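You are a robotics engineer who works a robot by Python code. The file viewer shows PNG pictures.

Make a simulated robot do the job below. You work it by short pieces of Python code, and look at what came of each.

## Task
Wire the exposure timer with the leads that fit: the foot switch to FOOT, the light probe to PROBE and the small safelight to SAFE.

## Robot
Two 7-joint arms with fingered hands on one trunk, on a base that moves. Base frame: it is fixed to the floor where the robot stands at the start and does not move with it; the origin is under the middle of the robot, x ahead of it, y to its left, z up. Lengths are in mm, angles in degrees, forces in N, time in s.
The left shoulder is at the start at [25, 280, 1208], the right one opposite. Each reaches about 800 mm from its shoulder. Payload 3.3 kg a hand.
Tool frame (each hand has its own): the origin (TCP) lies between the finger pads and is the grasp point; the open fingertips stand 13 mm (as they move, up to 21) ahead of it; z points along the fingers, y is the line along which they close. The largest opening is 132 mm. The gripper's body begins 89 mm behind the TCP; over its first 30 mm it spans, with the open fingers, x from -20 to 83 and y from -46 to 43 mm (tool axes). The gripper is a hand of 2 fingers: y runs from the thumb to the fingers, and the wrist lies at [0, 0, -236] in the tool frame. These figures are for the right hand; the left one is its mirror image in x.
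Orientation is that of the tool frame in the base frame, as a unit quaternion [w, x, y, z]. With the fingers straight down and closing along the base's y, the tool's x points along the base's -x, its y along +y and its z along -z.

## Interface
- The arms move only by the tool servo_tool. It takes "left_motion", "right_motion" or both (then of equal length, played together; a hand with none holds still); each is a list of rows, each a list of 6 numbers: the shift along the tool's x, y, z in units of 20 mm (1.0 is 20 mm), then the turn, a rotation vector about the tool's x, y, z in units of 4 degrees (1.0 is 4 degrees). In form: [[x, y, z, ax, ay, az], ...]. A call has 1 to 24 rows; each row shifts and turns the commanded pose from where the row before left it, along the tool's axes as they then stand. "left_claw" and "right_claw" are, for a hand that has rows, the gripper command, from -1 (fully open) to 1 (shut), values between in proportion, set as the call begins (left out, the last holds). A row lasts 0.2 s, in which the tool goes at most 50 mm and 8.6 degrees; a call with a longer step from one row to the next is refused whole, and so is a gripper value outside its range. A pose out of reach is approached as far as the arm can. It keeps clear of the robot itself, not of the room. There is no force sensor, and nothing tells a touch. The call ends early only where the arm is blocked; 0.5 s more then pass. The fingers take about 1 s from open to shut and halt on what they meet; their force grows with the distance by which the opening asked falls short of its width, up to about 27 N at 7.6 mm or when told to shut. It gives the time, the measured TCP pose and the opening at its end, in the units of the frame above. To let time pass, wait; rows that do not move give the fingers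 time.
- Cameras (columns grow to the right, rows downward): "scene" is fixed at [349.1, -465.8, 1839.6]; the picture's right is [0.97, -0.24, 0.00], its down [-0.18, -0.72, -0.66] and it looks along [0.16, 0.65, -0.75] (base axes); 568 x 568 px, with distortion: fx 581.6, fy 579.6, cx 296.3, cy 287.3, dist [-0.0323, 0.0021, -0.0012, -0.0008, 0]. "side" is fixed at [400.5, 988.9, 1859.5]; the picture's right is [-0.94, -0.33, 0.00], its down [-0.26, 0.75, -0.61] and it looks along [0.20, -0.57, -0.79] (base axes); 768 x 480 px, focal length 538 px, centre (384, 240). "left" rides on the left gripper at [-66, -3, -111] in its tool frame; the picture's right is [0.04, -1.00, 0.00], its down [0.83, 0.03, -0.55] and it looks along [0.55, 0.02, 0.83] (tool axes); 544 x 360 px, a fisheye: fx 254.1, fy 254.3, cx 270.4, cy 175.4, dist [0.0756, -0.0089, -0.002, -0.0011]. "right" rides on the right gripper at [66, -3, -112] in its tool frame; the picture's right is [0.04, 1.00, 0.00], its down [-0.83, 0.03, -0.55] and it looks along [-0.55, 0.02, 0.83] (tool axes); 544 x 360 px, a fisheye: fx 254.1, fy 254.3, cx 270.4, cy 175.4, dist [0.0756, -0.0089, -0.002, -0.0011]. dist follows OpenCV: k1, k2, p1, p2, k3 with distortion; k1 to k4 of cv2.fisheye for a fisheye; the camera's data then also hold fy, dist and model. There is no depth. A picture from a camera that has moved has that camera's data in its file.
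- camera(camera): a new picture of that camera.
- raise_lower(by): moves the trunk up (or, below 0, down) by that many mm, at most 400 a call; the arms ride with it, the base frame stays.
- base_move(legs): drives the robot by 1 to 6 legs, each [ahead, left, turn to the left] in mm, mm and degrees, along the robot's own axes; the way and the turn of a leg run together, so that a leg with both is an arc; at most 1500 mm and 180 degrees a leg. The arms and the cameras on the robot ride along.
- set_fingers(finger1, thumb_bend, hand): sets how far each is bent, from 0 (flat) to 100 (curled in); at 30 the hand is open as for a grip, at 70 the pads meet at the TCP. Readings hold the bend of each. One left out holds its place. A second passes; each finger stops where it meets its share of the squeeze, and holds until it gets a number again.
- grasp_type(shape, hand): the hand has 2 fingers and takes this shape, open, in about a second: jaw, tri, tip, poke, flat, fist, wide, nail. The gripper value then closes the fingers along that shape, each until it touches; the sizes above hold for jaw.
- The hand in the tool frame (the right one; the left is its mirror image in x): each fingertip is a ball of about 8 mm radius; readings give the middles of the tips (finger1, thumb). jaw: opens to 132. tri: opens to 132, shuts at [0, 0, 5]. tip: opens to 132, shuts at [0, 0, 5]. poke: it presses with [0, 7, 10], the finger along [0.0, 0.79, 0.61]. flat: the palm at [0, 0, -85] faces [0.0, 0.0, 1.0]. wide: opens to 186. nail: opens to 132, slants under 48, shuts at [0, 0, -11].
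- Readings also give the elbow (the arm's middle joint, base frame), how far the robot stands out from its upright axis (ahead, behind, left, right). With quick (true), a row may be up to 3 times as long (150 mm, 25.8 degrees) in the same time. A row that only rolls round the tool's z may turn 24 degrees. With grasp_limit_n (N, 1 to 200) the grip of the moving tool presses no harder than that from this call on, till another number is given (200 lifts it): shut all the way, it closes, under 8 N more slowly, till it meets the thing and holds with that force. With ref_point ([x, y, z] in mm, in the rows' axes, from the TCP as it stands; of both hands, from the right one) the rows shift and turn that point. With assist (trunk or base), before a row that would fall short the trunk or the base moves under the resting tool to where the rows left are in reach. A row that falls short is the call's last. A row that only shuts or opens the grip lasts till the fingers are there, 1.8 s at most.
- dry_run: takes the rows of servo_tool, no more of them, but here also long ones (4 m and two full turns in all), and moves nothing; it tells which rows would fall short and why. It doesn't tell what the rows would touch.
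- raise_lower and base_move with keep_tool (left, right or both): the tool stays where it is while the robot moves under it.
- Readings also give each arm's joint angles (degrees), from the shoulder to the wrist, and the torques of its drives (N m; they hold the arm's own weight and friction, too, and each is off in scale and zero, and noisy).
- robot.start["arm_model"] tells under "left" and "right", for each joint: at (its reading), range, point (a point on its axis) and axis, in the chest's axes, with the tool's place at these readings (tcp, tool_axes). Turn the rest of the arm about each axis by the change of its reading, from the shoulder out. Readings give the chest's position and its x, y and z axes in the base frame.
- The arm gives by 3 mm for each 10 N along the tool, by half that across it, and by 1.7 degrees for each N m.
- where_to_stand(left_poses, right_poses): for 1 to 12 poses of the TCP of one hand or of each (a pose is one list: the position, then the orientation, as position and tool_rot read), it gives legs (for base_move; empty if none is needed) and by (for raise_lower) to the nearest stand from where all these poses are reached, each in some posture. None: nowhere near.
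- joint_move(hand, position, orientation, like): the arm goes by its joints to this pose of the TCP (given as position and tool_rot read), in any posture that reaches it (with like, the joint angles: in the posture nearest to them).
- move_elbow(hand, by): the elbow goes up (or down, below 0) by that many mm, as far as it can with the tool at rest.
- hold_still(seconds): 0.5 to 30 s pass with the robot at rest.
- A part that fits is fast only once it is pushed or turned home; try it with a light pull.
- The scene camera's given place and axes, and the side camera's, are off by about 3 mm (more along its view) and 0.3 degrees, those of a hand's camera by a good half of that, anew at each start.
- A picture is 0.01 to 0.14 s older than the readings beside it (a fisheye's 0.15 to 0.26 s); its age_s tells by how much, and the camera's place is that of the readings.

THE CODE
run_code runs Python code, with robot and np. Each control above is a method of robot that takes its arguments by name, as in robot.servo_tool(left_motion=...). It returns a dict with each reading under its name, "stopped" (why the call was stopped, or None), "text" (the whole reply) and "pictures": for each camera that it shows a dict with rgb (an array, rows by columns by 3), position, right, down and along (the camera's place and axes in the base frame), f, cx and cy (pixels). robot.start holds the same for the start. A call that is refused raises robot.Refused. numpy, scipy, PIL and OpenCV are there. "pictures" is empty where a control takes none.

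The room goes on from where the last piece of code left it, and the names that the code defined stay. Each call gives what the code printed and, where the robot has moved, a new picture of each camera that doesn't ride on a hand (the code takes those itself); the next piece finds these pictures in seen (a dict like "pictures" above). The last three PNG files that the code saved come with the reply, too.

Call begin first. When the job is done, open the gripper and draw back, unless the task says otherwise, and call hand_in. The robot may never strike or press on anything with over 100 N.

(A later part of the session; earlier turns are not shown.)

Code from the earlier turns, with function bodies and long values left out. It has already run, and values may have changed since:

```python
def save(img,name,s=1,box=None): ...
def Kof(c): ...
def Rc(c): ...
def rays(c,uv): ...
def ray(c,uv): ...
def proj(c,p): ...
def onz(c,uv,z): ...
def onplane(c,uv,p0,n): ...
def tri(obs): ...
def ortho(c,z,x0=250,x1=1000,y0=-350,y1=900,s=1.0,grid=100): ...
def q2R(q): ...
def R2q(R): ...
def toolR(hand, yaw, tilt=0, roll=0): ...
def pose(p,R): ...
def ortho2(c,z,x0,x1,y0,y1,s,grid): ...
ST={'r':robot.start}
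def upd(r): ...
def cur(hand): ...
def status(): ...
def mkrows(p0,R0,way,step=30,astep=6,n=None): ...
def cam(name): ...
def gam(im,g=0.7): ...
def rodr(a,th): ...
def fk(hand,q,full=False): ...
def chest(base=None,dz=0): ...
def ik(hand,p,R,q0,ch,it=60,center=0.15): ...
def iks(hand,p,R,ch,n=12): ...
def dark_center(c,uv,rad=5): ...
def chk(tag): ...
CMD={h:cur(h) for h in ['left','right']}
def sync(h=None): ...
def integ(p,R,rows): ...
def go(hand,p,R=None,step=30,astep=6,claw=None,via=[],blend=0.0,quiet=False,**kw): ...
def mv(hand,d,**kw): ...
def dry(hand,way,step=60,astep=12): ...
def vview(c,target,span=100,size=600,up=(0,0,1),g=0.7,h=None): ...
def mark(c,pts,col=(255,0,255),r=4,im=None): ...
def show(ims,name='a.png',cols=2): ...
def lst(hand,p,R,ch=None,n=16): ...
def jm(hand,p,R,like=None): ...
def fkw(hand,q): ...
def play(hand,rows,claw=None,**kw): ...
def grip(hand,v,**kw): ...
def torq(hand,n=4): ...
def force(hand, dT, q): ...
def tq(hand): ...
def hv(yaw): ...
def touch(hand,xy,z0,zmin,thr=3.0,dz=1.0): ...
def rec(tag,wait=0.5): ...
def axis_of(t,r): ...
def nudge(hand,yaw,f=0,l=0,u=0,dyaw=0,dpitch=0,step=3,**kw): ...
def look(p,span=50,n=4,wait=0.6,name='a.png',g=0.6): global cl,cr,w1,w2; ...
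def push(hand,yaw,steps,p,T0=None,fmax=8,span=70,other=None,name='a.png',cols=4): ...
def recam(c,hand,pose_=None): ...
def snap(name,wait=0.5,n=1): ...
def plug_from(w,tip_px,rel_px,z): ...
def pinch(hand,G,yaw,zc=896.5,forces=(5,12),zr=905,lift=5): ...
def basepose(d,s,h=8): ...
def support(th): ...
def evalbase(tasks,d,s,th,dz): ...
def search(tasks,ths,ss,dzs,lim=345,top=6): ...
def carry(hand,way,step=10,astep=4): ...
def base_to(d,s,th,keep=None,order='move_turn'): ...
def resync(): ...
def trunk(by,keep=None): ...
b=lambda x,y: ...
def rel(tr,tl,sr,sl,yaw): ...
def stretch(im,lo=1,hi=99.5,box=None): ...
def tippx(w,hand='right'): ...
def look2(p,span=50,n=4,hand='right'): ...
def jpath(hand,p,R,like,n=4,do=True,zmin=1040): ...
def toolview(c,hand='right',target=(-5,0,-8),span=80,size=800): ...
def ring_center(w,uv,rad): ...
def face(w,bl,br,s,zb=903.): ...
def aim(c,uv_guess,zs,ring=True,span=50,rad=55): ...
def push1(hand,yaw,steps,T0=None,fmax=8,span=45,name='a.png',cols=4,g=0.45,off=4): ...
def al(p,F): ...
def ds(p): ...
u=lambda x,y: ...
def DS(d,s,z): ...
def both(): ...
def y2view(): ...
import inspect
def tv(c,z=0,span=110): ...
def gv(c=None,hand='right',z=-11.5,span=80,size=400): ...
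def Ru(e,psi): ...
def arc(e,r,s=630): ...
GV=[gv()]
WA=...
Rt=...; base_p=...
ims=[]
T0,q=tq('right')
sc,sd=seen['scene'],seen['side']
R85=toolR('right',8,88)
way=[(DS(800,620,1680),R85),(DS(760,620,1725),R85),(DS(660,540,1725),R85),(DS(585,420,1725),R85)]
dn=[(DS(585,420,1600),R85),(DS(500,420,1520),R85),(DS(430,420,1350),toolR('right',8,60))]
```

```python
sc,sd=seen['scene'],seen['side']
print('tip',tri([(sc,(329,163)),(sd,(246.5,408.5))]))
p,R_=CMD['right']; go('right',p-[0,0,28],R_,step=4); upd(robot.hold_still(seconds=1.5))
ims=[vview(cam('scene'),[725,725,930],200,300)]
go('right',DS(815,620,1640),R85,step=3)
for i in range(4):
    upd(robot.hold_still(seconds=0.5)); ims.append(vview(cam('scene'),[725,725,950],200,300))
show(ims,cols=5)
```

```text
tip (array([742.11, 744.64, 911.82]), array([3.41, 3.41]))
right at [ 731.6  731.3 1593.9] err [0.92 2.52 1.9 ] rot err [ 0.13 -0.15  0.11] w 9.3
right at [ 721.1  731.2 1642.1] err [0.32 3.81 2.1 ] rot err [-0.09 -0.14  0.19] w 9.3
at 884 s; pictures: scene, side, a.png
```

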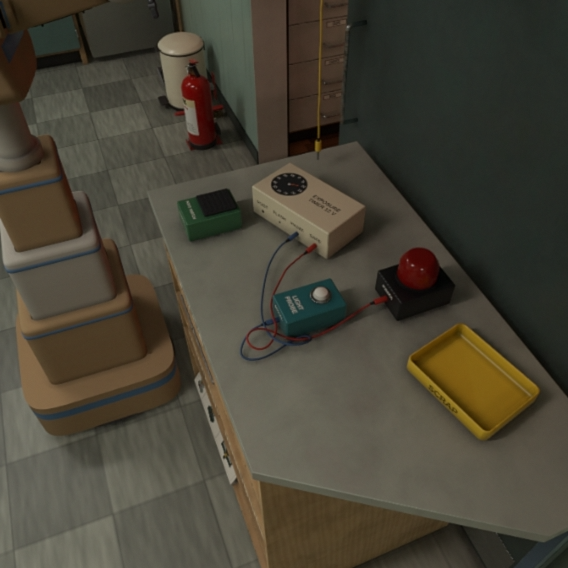

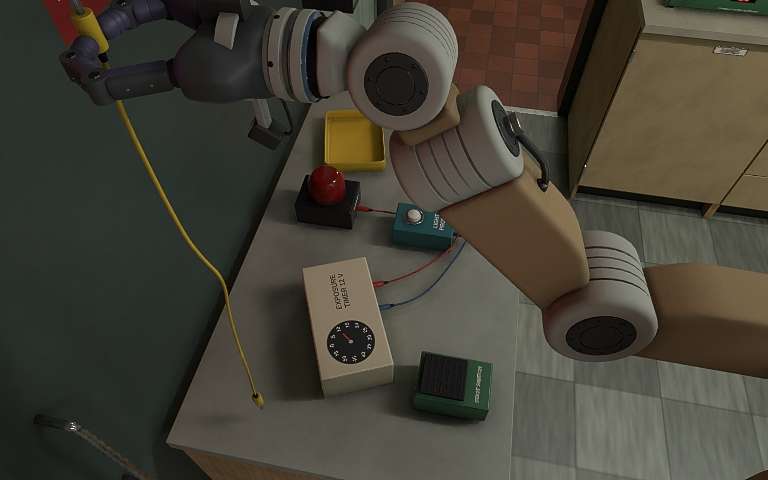

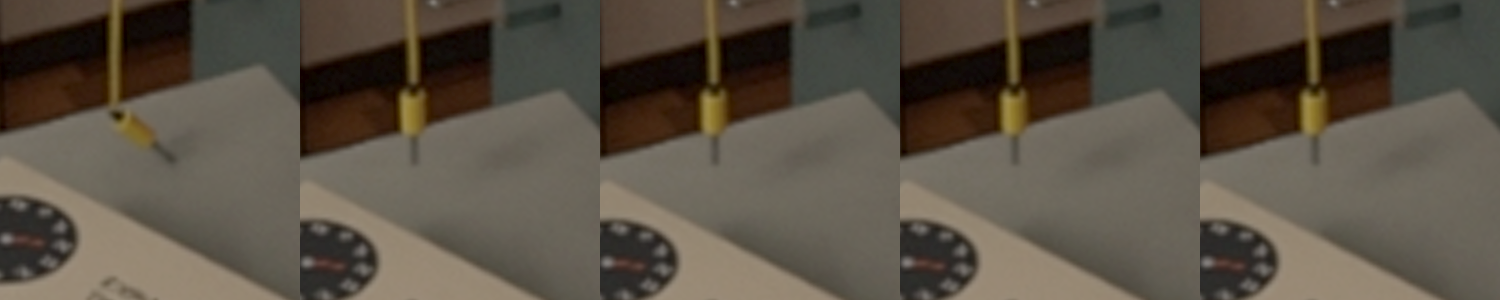

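```python
ok=carry('right',[(DS(800,620,1728),R85)],step=11)
ok=ok and carry('right',[(DS(693,516,1728),R85),(DS(586,412,1728),R85)],step=9.4)
GV.append(gv()); show(GV[-2:],'b.png')
sc=cam('scene');sd=cam('side'); P=DS(575,412,1040); show([vview(sc,P,300,500),vview(sd,P,300,500)]); status()
```

```text
right at [ 707.8  729.8 1731.5] err [1.87 4.5  3.5 ] rot err [-0.08 -0.3   0.03] w 9.3
right at [ 615.1  610.9 1730.8] err [0.66 3.47 2.8 ] rot err [-0.1  -0.14 -0.13] w 9.3
right at [ 521.2  491.8 1730.5] err [-1.76  2.25  2.5 ] rot err [-0.09 -0.14  0.19] w 9.3
left [ 385.2 1046.6 1250.9] z [ 0.2  -0.06 -0.98] x [ 0.94 -0.26  0.21] w 130.7 q [112.0, 7.7, -93.6, 84.2, -84.1, 11.9, 54.4] elb [207.2, 1232.5, 1530.8]
right [ 521.9  492.6 1732.2] z [ 0.99  0.14 -0.03] x [-0.03 -0.01 -1.  ] w 9.3 q [103.7, 8.9, 32.4, 86.4, -3.1, -104.2, -120.6] elb [289.9, 608.4, 1512.9]
base [-41.3, 901.2, 7.9] chest [-38.7, 903.2, 1423.9] trunk [-707.0, 54.0] t 894.4 stopped None
at 895 s; pictures: scene, side, b.png, a.png
```

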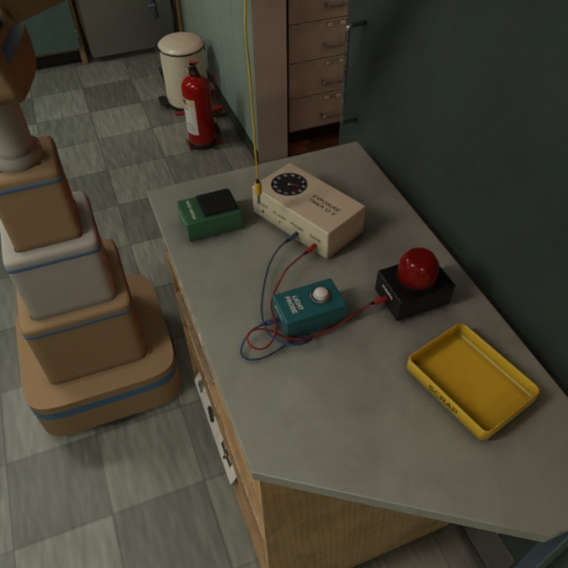

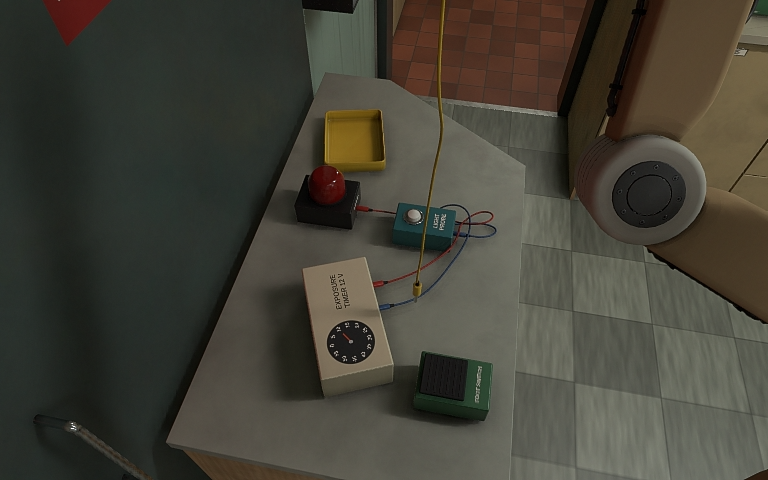

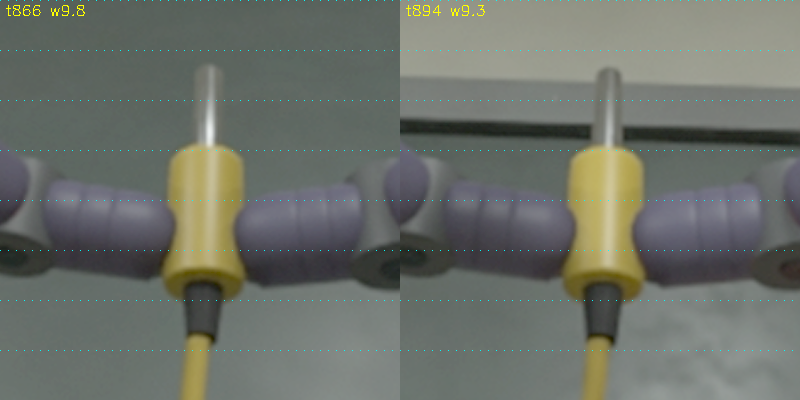

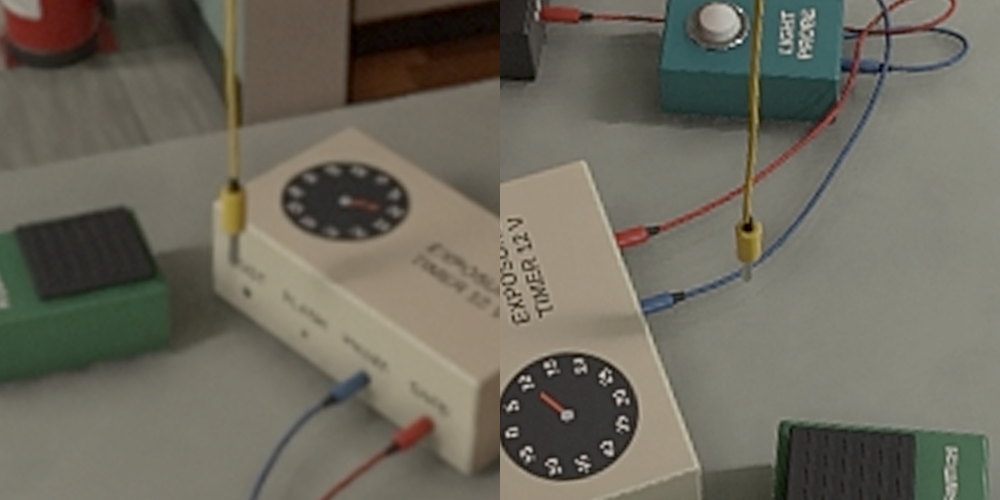

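```python
sc,sd=seen['scene'],seen['side']
tp=tri([(sc,(258,204)),(sd,(416,301))]); print(ds(tp[0]),tp[1])
way=[(DS(597,418,1640),R85),(DS(590,417,1618),R85),(DS(570,414,1598),R85),(DS(535,408,1565),R85),(DS(500,402,1530),toolR('right',8,80))]
ims=[]
if dry('right',way):
    for p,R_ in way:
        r=go('right',p,R_,step=6); ims.append(vview(cam('side'),DS(555,412,915),240,320))
        if r['stopped']: break
show(ims,cols=5); save(both(),'b.png')
```

```text
[ 570.62  421.17 1021.14] [3.76 3.76]
6 rows: right hand would fall short: row 5, 6 (row 5: joint 6 at its end (1 is at the shoulder); short by 21.0 mm and 0.0 degrees; another posture of the arm reaches the last pose; with assist the robot looks for a place from which the rows are in reach)
right fingertips at the last pose, as now bent (base frame): [[427.0, 480.0, 1534.0], [429.0, 454.0, 1534.0]]
Traceback (most recent call last):
  File "code131", line 9, in <module>
    show(ims,cols=5); save(both(),'b.png')
    ~~~~^^^^^^^^^^^^
  File "code11", line 45, in show
    save(np.vstack([np.hstack(ims[i:i+cols]) for i in range(0,len(ims),cols)]),name)
         ~~~~~~~~~^^^^^^^^^^^^^^^^^^^^^^^^^^^^^^^^^^^^^^^^^^^^^^^^^^^^^^^^^^^^
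ValueError: need at least one array to concatenate
at 896 s; pictures: scene, side
```

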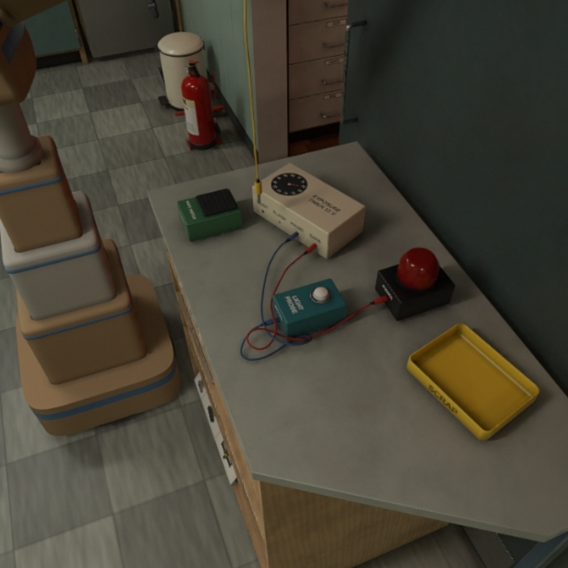

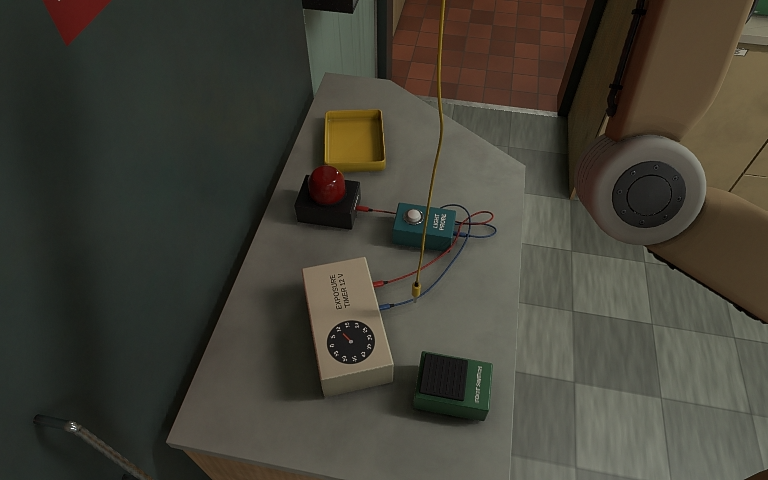

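```python
if dry('right',[(DS(600,416,1640),R85)]): go('right',DS(600,416,1640),R85,step=10)
base_to(-60,810,0,keep='right'); status()
way=[(DS(592,415,1620),R85),(DS(572,412,1600),R85),(DS(537,406,1567),R85),(DS(500,400,1530),toolR('right',8,80))]
way2=[(DS(440,395,1460),toolR('right',8,70)),(DS(380,400,1380),toolR('right',8,50)),(DS(350,440,1250),toolR('right',8,25)),(DS(350,500,1100),toolR('right',8,5)),(DS(360,526,930),toolR('right',8,0))]
dry('right',way); dry('right',way+way2[:2]); dry('right',way+way2)
```

```text
2 rows: every row is in reach
right at [ 534.8  496.9 1642.6] err [-1.46  1.44  2.6 ] rot err [-0.09 -0.14  0.19] w 9.3
legs [[-144.4, -88.4, 0.0]] -> d,s,th -61.83478110706049 818.1680938813503 0.09999999999999964 stopped None []
left [ 251.5  944.6 1249.6] z [ 0.2  -0.05 -0.98] x [ 0.94 -0.26  0.21] w 130.7 q [111.7, 7.8, -93.6, 84.5, -84.0, 11.6, 54.7] elb [74.6, 1131.8, 1531.2]
right [ 534.   500.9 1641.4] z [ 0.99  0.15 -0.03] x [-0.03 -0.01 -1.  ] w 9.2 q [86.1, -2.5, 26.4, 77.7, 3.9, -74.6, -120.4] elb [173.3, 566.1, 1430.3]
base [-175.0, 801.7, 8.1] chest [-168.4, 799.9, 1426.3] trunk [-708.0, 53.0] t 902.9 stopped None
4 rows: every row is in reach
8 rows: every row is in reach
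17 rows: every row is in reach
at 903 s; pictures: scene, side
```

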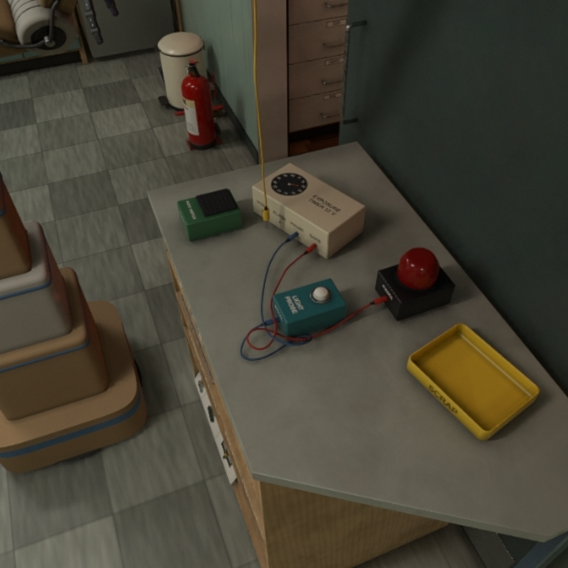

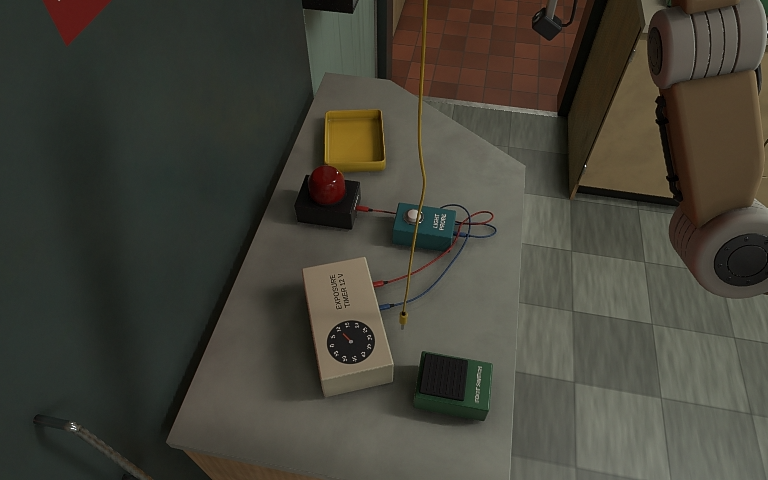

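```python
ims=[]
way=[(DS(590,411,1620),R85),(DS(570,407,1600),R85),(DS(535,400,1567),R85),(DS(498,393,1530),toolR('right',8,80))]
for p,R_ in way:
    r=go('right',p,R_,step=6); ims.append(vview(cam('side'),DS(555,412,915),240,360))
    if r['stopped']: break
show(ims,cols=4); save(both(),'b.png')
```

```text
right at [ 528.5  489.8 1620. ] err [ 1.44  0.69 -0.  ] rot err [-0.1  -0.14 -0.29] w 9.2
right at [ 507.2  482.8 1601.3] err [-0.61  0.43  1.3 ] rot err [-0.1  -0.14 -0.29] w 9.2
right at [ 475.9  471.6 1567.4] err [1.78 1.04 0.4 ] rot err [-0.1  -0.14 -0.13] w 9.2
right at [ 437.7  456.  1531.5] err [-0.76 -2.48  1.5 ] rot err [-0.14 -0.09 -0.34] w 9.2
at 911 s; pictures: scene, side, a.png, b.png
```

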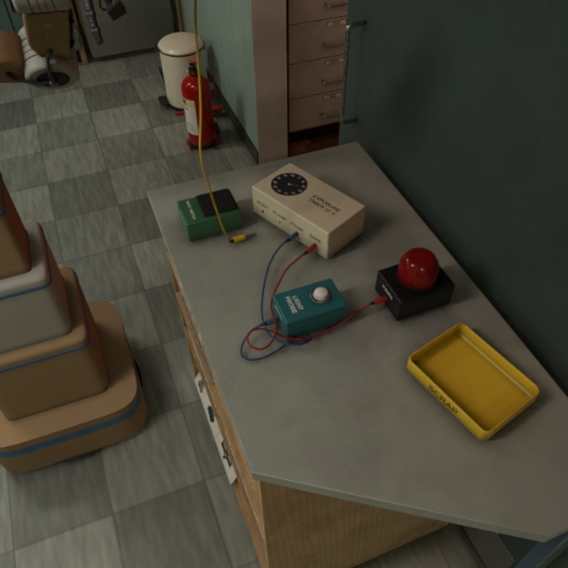

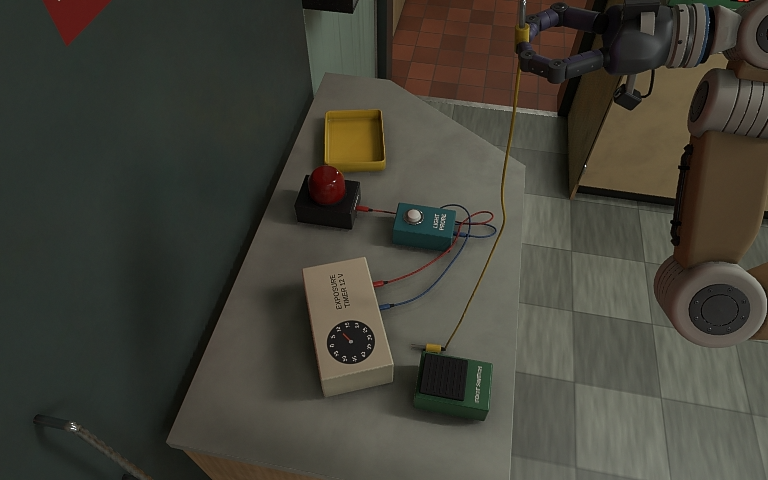

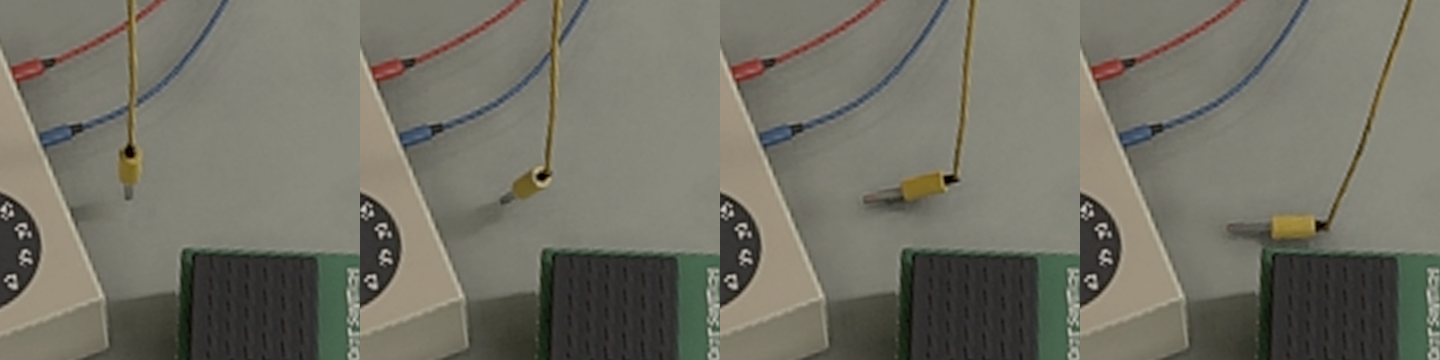

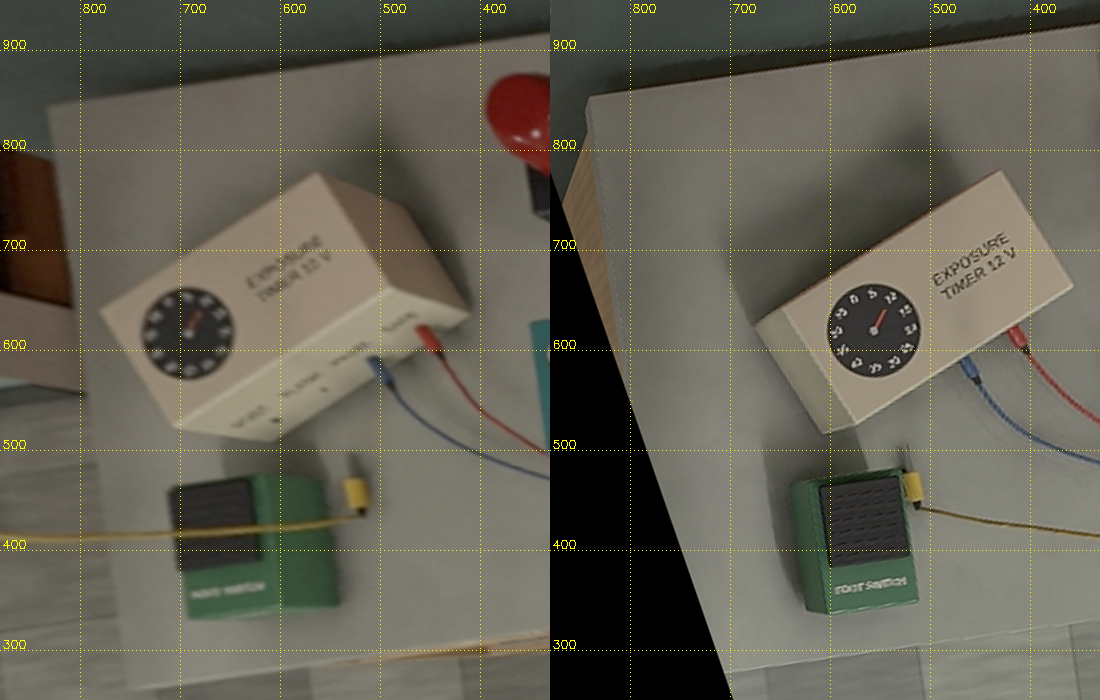

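```python
ims=[]
way=[(DS(520,390,1560),R85),(DS(560,380,1600),R85),(DS(588,374,1622),R85),(DS(565,372,1602),R85),(DS(520,367,1570),R85),(DS(472,360,1540),toolR('right',8,80)),(DS(425,355,1505),toolR('right',8,72))]
if dry('right',way):
  for i,(p,R_) in enumerate(way):
    r=go('right',p,R_,step=6)
    if i==2: upd(robot.hold_still(seconds=1))
    if i>=2: ims.append(vview(cam('side'),DS(535,400,915),260,320))
    if r['stopped']: break
  show(ims,cols=5); save(both(),'b.png')
```

```text
7 rows: right hand would fall short: row 7 (row 7: joint 6 at its end (1 is at the shoulder); short by 19.0 mm and 3.0 degrees; another posture of the arm reaches the last pose; with assist the robot looks for a place from which the rows are in reach)
right fingertips at the last pose, as now bent (base frame): [[359.0, 420.0, 1510.0], [362.0, 396.0, 1510.0]]
at 911 s; pictures: scene, side
```

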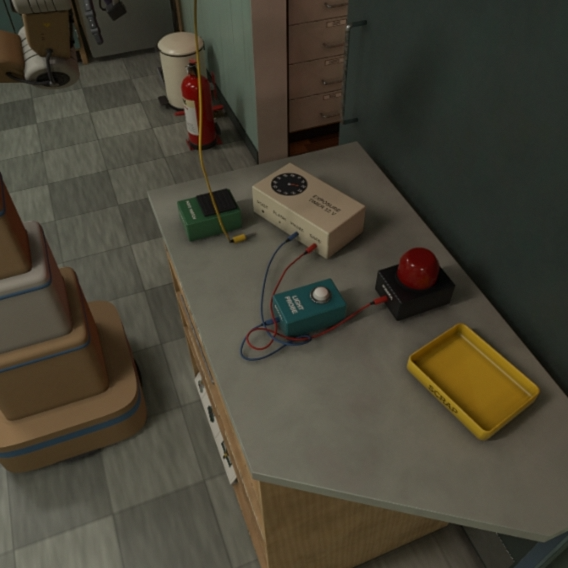

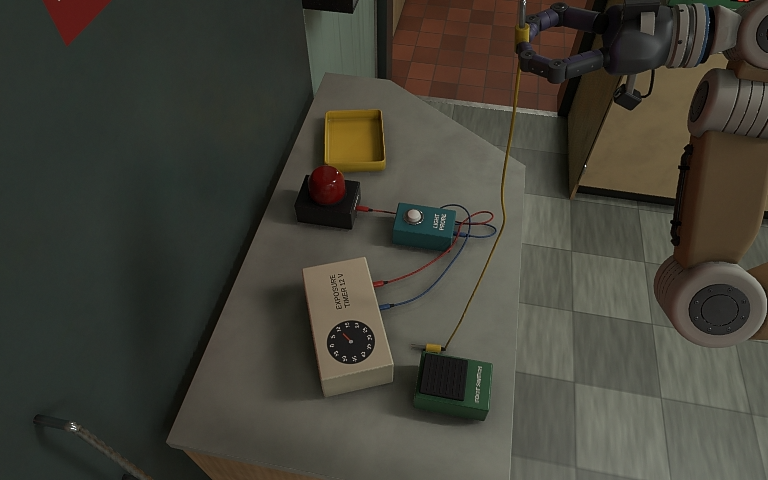

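```python
ims=[]
for i,(p,R_) in enumerate(way[:6]):
    r=go('right',p,R_,step=6)
    if i==2: upd(robot.hold_still(seconds=1))
    if i>=2: ims.append(vview(cam('side'),DS(535,400,915),260,360))
    if r['stopped']: break
show(ims,cols=4); save(both(),'b.png'); status()
```

```text
right at [ 460.7  458.7 1561.4] err [0.04 0.13 1.4 ] rot err [-0.2   0.18 -0.21] w 9.2
right at [ 501.3  453.1 1600.1] err [-0.36 -1.14  0.1 ] rot err [-0.2   0.18 -0.21] w 9.2
right at [ 529.6  452.4 1622.6] err [-0.63  0.21  0.6 ] rot err [-0.19  0.02 -0.37] w 9.2
right at [ 506.9  445.5 1603.1] err [-0.83 -1.51  1.1 ] rot err [-0.1   0.02  0.03] w 9.2
right at [ 463.8  436.5 1569.7] err [-0.06  0.7  -0.3 ] rot err [-0.11  0.11  0.03] w 9.2
right at [ 417.6  421.7 1539.7] err [ 0.3  -0.49 -0.3 ] rot err [ 0.01  0.17 -0.35] w 9.2
left [ 251.5  944.4 1249.6] z [ 0.2  -0.05 -0.98] x [ 0.94 -0.26  0.21] w 130.7 q [112.0, 7.7, -93.7, 84.2, -84.1, 11.9, 54.5] elb [72.7, 1128.7, 1532.9]
right [ 417.6  421.7 1539.7] z [ 0.98  0.13 -0.18] x [-0.17 -0.02 -0.98] w 9.2 q [77.6, -4.6, 43.5, 111.5, -6.5, -106.4, -127.4] elb [165.8, 567.1, 1380.2]
base [-175.0, 801.7, 8.1] chest [-169.3, 799.9, 1423.4] trunk [-708.0, 53.0] t 926.4 stopped None
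at 926 s; pictures: scene, side, a.png, b.png
```

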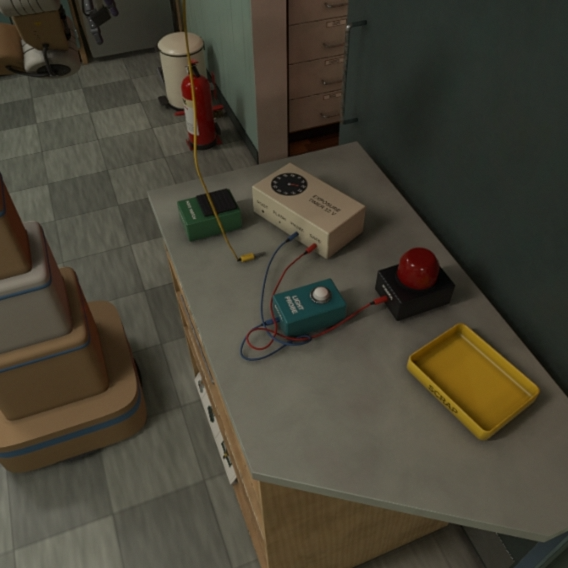

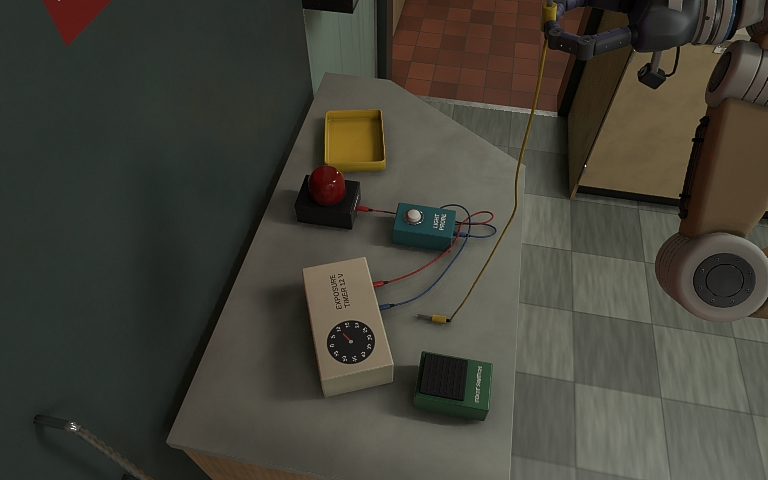

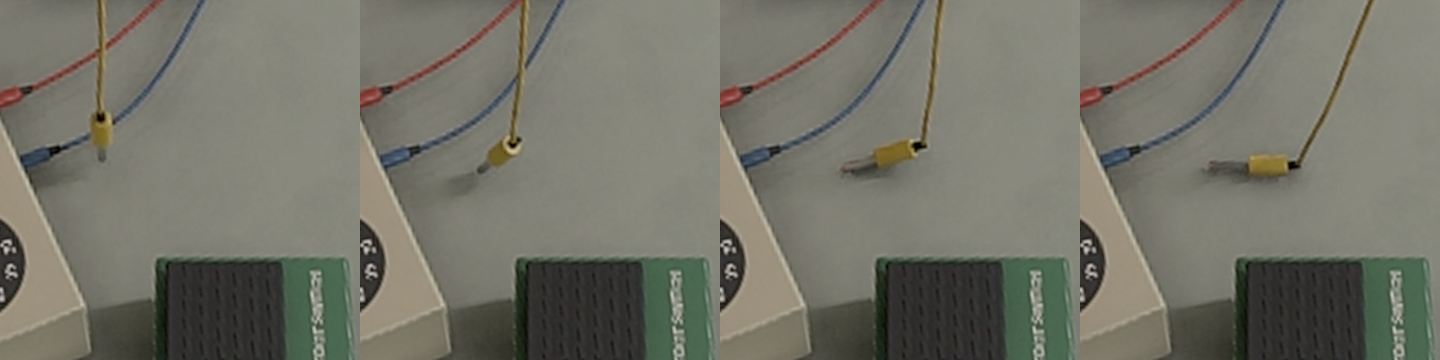

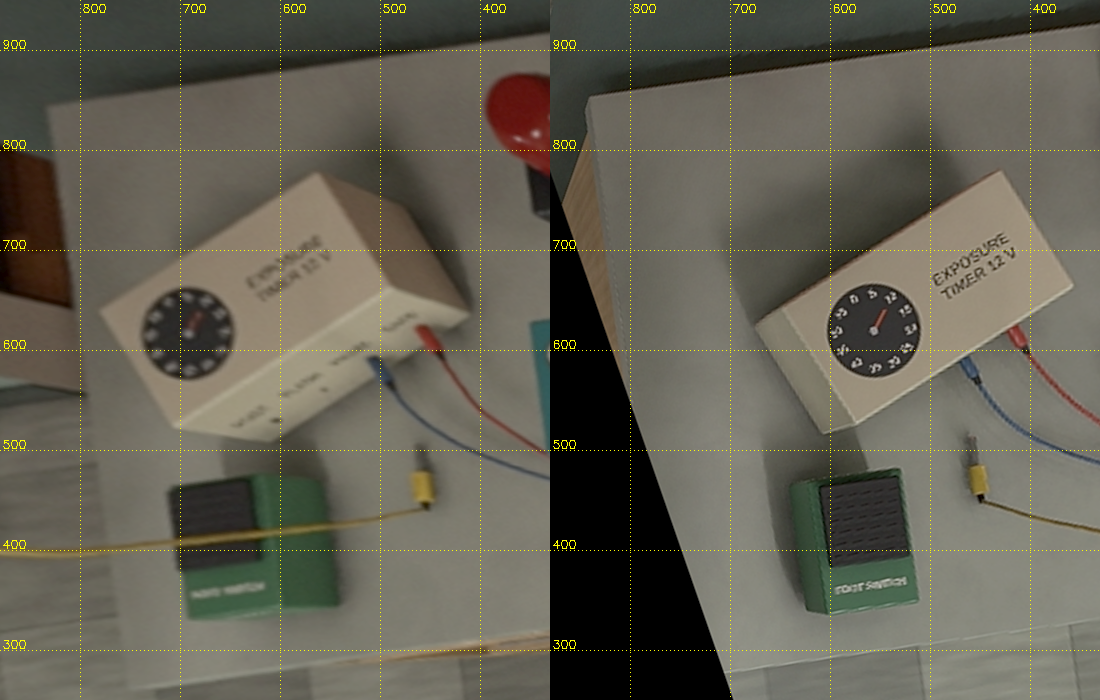

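```python
p,R_=CMD['right']; go('right',p-[0,0,22],R_,step=6)
base_to(-150,812,0)
print(ds(CMD['right'][0]))
way=[(DS(375,360,1460),toolR('right',8,68)),(DS(355,365,1400),toolR('right',8,55)),(DS(330,380,1320),toolR('right',8,38)),(DS(310,420,1220),toolR('right',8,20)),(DS(300,480,1110),toolR('right',8,6)),(DS(320,520,1010),toolR('right',8,0))]
ims=[]
if dry('right',way):
  for i,(p,R_) in enumerate(way[:4]):
    r=go('right',p,R_,step=10,astep=3); ims.append(vview(cam('side'),DS(450,400,915),400,360)); print(r['right_joint angles'])
    if r['stopped'] or r['right_width']<8: break
  show(ims,cols=4); GV.append(gv()); show(GV[-2:],'b.png')
status()
```

```text
right at [ 417.6  420.8 1518.3] err [ 0.3  -1.39  0.3 ] rot err [ 0.09  0.17 -0.27] w 9.2
legs [[-88.3, -6.1, 0.0]] -> d,s,th -148.09623568497412 809.3879199592373 0.0 stopped None []
[ 384.56  352.91 1519.  ]
13 rows: right hand would fall short: row 3, 4, 5, 6, 7, 8, 9, 10, 11, 12, 13 (row 3: joint 6 at its end (1 is at the shoulder); short by 9.0 mm and 2.0 degrees; another posture of the arm reaches the last pose; with assist the robot looks for a place from which the rows are in reach)
right fingertips at the last pose, as now bent (base frame): [[243.0, 571.0, 1020.0], [247.0, 547.0, 1021.0]]
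left [ 165.6  924.4 1250.4] z [ 0.2  -0.05 -0.98] x [ 0.94 -0.25  0.21] w 130.7 q [112.0, 7.7, -93.6, 84.3, -84.1, 11.9, 54.6] elb [-14.5, 1107.2, 1532.8]
right [ 331.7  403.  1519. ] z [ 0.98  0.13 -0.18] x [-0.17 -0.02 -0.98] w 9.2 q [75.6, -7.0, 46.5, 114.0, -6.5, -105.6, -130.5] elb [78.8, 560.2, 1372.1]
base [-258.9, 781.0, 8.0] chest [-255.1, 779.7, 1424.4] trunk [-706.0, 55.0] t 929.6 stopped None
at 930 s; pictures: scene, side
```

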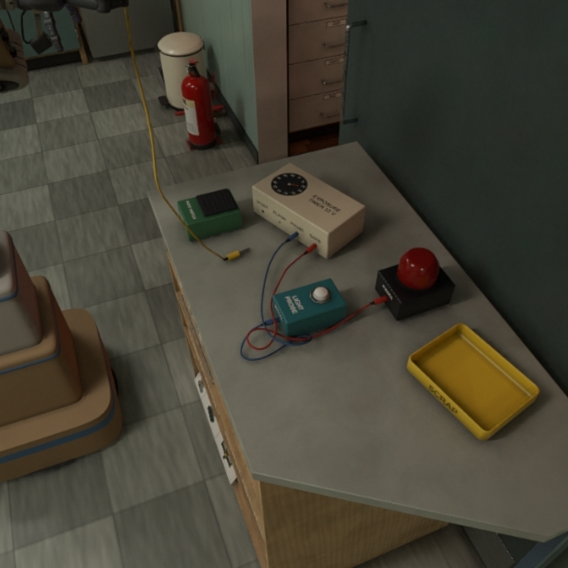

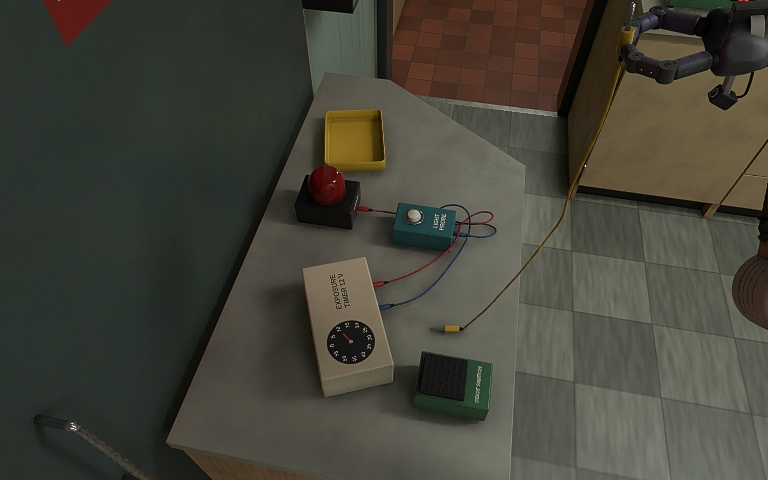

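```python
def mk(L): return [(DS(d,s,z),toolR('right',y,t)) for d,s,z,y,t in L]
V=[mk([(380,360,1440,8,80),(360,370,1340,8,72),(335,400,1230,8,55),(315,450,1130,8,35),(310,500,1040,8,12),(330,524,980,8,0),(360,526,915,8,0)]),
   mk([(380,360,1440,-10,80),(360,370,1340,-15,65),(335,400,1230,-10,45),(315,450,1130,0,25),(310,500,1040,8,8),(330,524,980,8,0),(360,526,915,8,0)]),
   mk([(380,370,1440,25,80),(360,390,1340,35,65),(335,420,1230,30,45),(315,460,1130,20,25),(310,500,1040,8,8),(330,524,980,8,0),(360,526,915,8,0)])]
for v in V: dry('right',v)
o=lst('right',DS(360,526,915),toolR('right',8))
```

```text
14 rows: every row is in reach
14 rows: every row is in reach
14 rows: right hand would fall short: row 2, 3, 4, 5, 6, 7, 8, 9 (row 2: joint 6 at its end (1 is at the shoulder); short by 5.0 mm and 1.0 degrees; another posture of the arm reaches the last pose; with assist the robot looks for a place from which the rows are in reach)
right fingertips at the last pose, as now bent (base frame): [[282.0, 582.0, 925.0], [286.0, 559.0, 926.0]]
    [50, 3, -4, 23, -14, -72, -76] 21 elbow [  41.  526. 1259.]
at 931 s; pictures: scene, side
```

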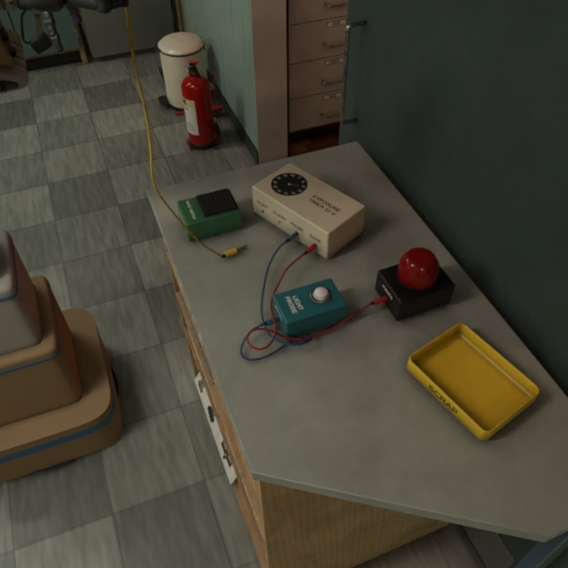

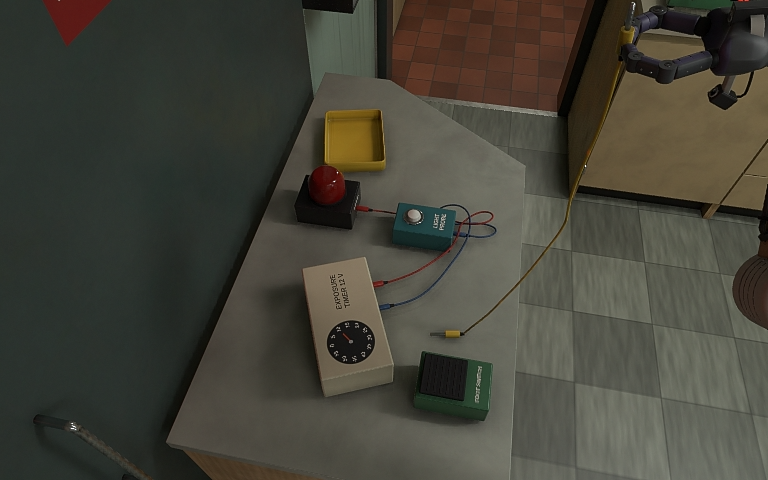

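```python
ims=[]
way=mk([(385,345,1440,-10,80),(360,350,1340,-15,65),(335,380,1230,-10,45),(315,440,1130,0,25),(310,500,1040,8,8)])
if dry('right',way):
  for i,(p,R_) in enumerate(way[:3]):
    r=go('right',p,R_,step=10,astep=3); ims.append(vview(cam('side'),DS(450,400,915),400,400)); print(r['right_joint angles'])
    if r['stopped'] or r['right_width']<8: break
  show(ims,cols=3); GV.append(gv()); show(GV[-2:],'b.png')
status()
```

```text
10 rows: every row is in reach
right at [ 332.   394.5 1438.4] err [-1.24 -0.72 -1.6 ] rot err [-0.06 -0.06  0.07] w 9.1
[43.7, 4.1, 24.7, 124.1, -9.1, -86.2, -95.1]
right at [ 307.6  397.1 1338.6] err [-0.19  0.4  -1.4 ] rot err [-0.08  0.07 -0.05] w 8.9
[31.5, 13.9, 15.7, 126.8, -9.2, -95.6, -76.9]
right at [ 278.6  422.3 1228.5] err [-0.25 -0.62 -1.5 ] rot err [ 0.22 -0.12  0.16] w 8.9
[27.1, 4.7, 20.2, 123.1, -7.4, -105.1, -87.8]
left [ 166.   924.3 1250.5] z [ 0.2  -0.05 -0.98] x [ 0.94 -0.25  0.21] w 130.7 q [112.0, 7.6, -93.7, 84.0, -84.1, 12.0, 54.3] elb [-14.5, 1107.2, 1532.8]
right [ 278.3  422.  1228.7] z [ 0.7  -0.12 -0.71] x [-0.7   0.12 -0.71] w 8.9 q [27.2, 4.7, 20.3, 123.2, -7.3, -105.2, -88.0] elb [-43.2, 495.1, 1179.3]
base [-259.0, 781.0, 8.0] chest [-255.3, 781.5, 1424.2] trunk [-706.0, 55.0] t 939.3 stopped None
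at 939 s; pictures: scene, side, a.png, b.png
```

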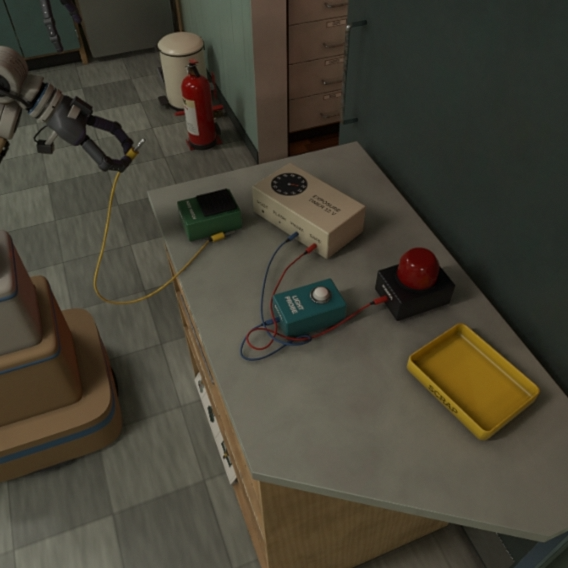

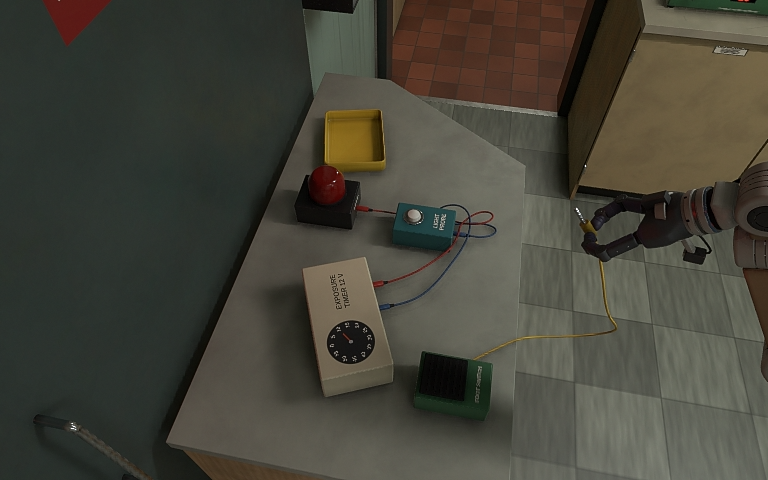

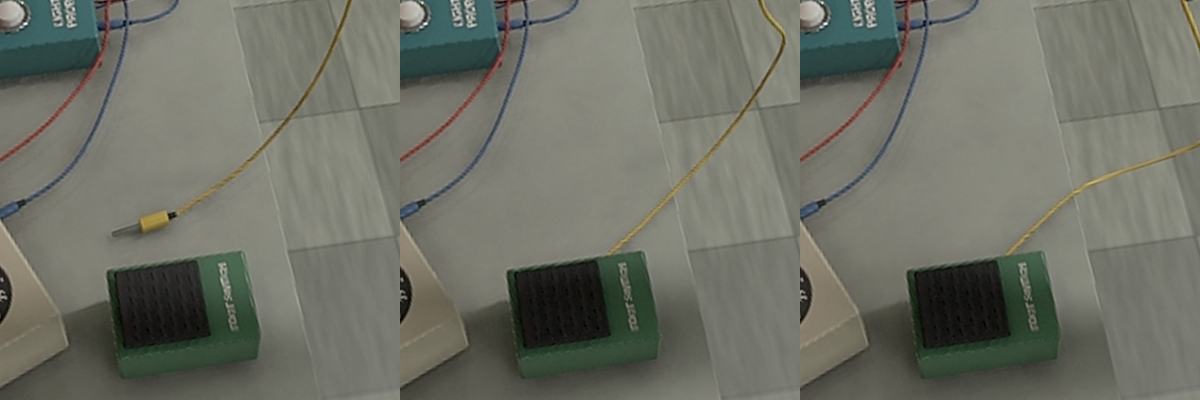

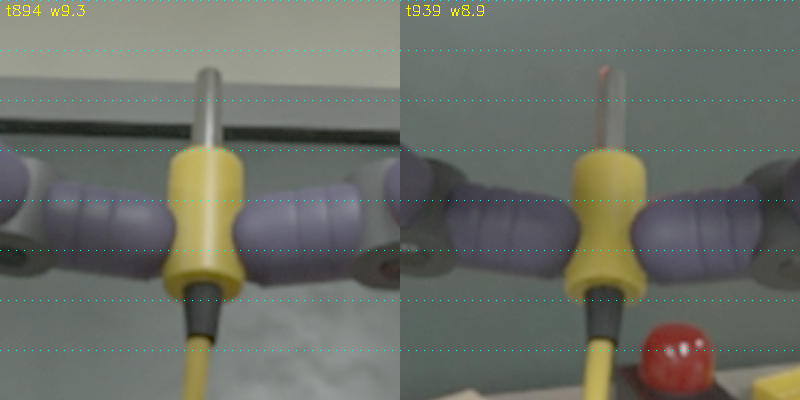

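```python
way=mk([(310,450,1130,0,25),(290,510,1040,8,8),(280,526,990,8,0)])
if dry('right',way) and carry('right',way,step=11,astep=3):
    base_to(-85,806,0)
GV.append(gv()); show(GV[-2:],'b.png'); c=snap('right',0.5,n=2); save(gam(c['rgb'],.7),'a.png'); status(); print(ds(CMD['right'][0]))
```

```text
6 rows: every row is in reach
right at [ 246.1  488.1 1130.3] err [ 1.74 -0.66  0.3 ] rot err [ 0.31 -0.07  0.19] w 8.9
right at [ 215.2  545.5 1039.2] err [-1.   0.1 -0.8] rot err [ 0.01 -0.16  0.28] w 8.9
right at [205.  559.7 988.5] err [ 0.93 -0.15 -1.5 ] rot err [ 0.24 -0.21  0.38] w 8.9
legs [[62.8, -3.4, 0.0]] -> d,s,th -85.75323833646829 807.4930105671559 0.3000000000000007 stopped None []
left [ 227.7  929.7 1249.8] z [ 0.2  -0.05 -0.98] x [ 0.94 -0.25  0.21] w 130.7 q [112.0, 7.6, -93.7, 84.0, -84.1, 12.0, 54.4] elb [50.3, 1114.8, 1535.1]
right [267.2 566.1 988.2] z [ 0.01  0.   -1.  ] x [-0.99 -0.15 -0.01] w 8.9 q [23.6, -1.6, 5.4, 85.1, -10.8, -108.2, -84.4] elb [-2.0, 538.7, 1169.2]
base [-197.4, 787.6, 8.3] chest [-192.8, 787.2, 1425.1] trunk [-706.0, 55.0] t 950.0 stopped None
[343.58 523.38 988.2 ]
at 950 s; pictures: scene, side, b.png, a.png
```

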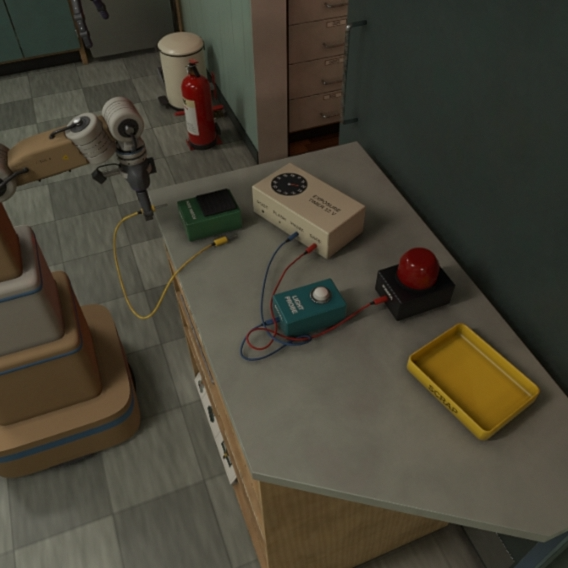

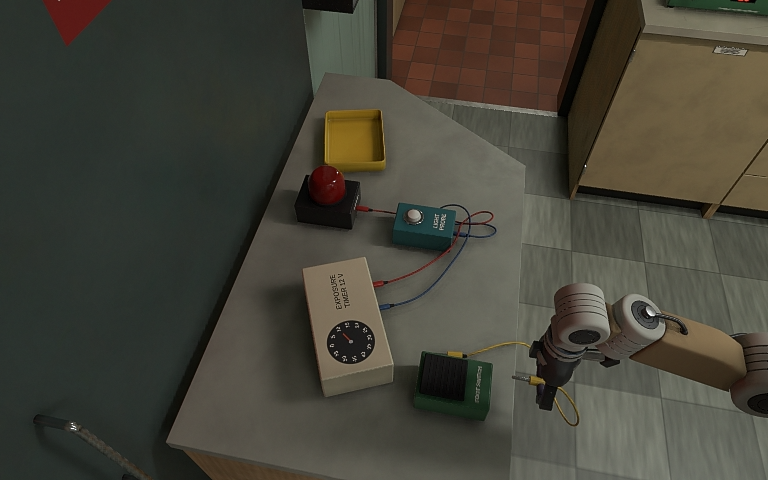

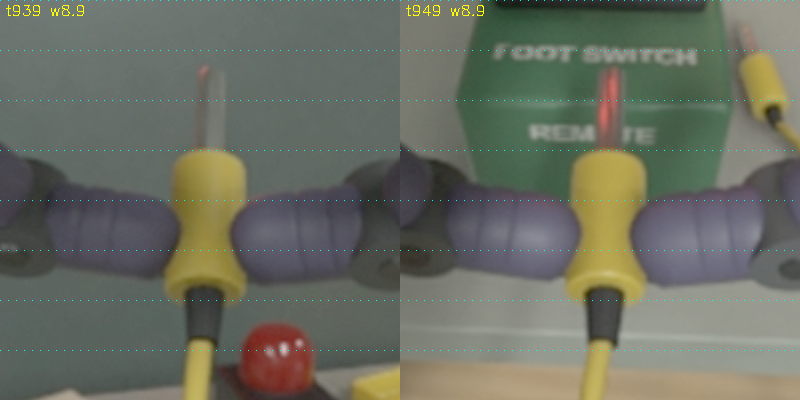

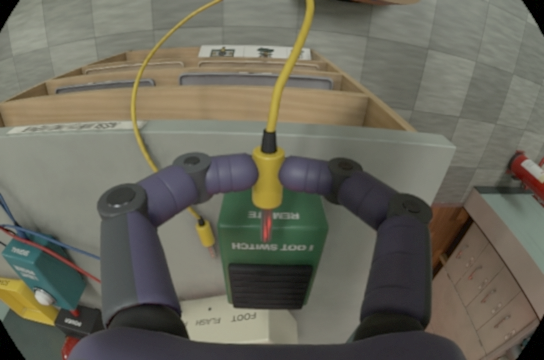

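```python
YAW=8.0; TIP=np.array([-46,0,-8.5])
c1=snap('right',0,n=2)
go('right',DS(345,526,945),toolR('right',8),step=8); c2=snap('right',0.5,n=2)
go('right',DS(352,526,917),toolR('right',8),step=6); c3=snap('right',0.5,n=3)
So=DS(421,526,925.5)
w2=vview(c2,So,110,600,g=.5); w3=vview(c3,So,110,600,g=.5); show([w2,w3]); print(proj(w3,np.array([CMD['right'][0]+CMD['right'][1]@TIP])))
save(ortho2(c2,956,320,480,520,660,4.0,10),'b.png'); print(ST['r']['right_width'],ST['r']['right_joint angles'])
```

```text
right at [269.  567.1 945.3] err [ 0.56 -1.8   0.3 ] rot err [ 0.11  0.01 -0.09] w 8.9
right at [277.1 569.6 916.7] err [ 1.73 -0.27 -0.3 ] rot err [ 0.11  0.01 -0.09] w 8.9
[[296.38 384.97]]
8.9 [24.3, 0.4, 2.6, 68.5, -10.3, -92.5, -82.1]
at 954 s; pictures: scene, side, a.png, b.png
```

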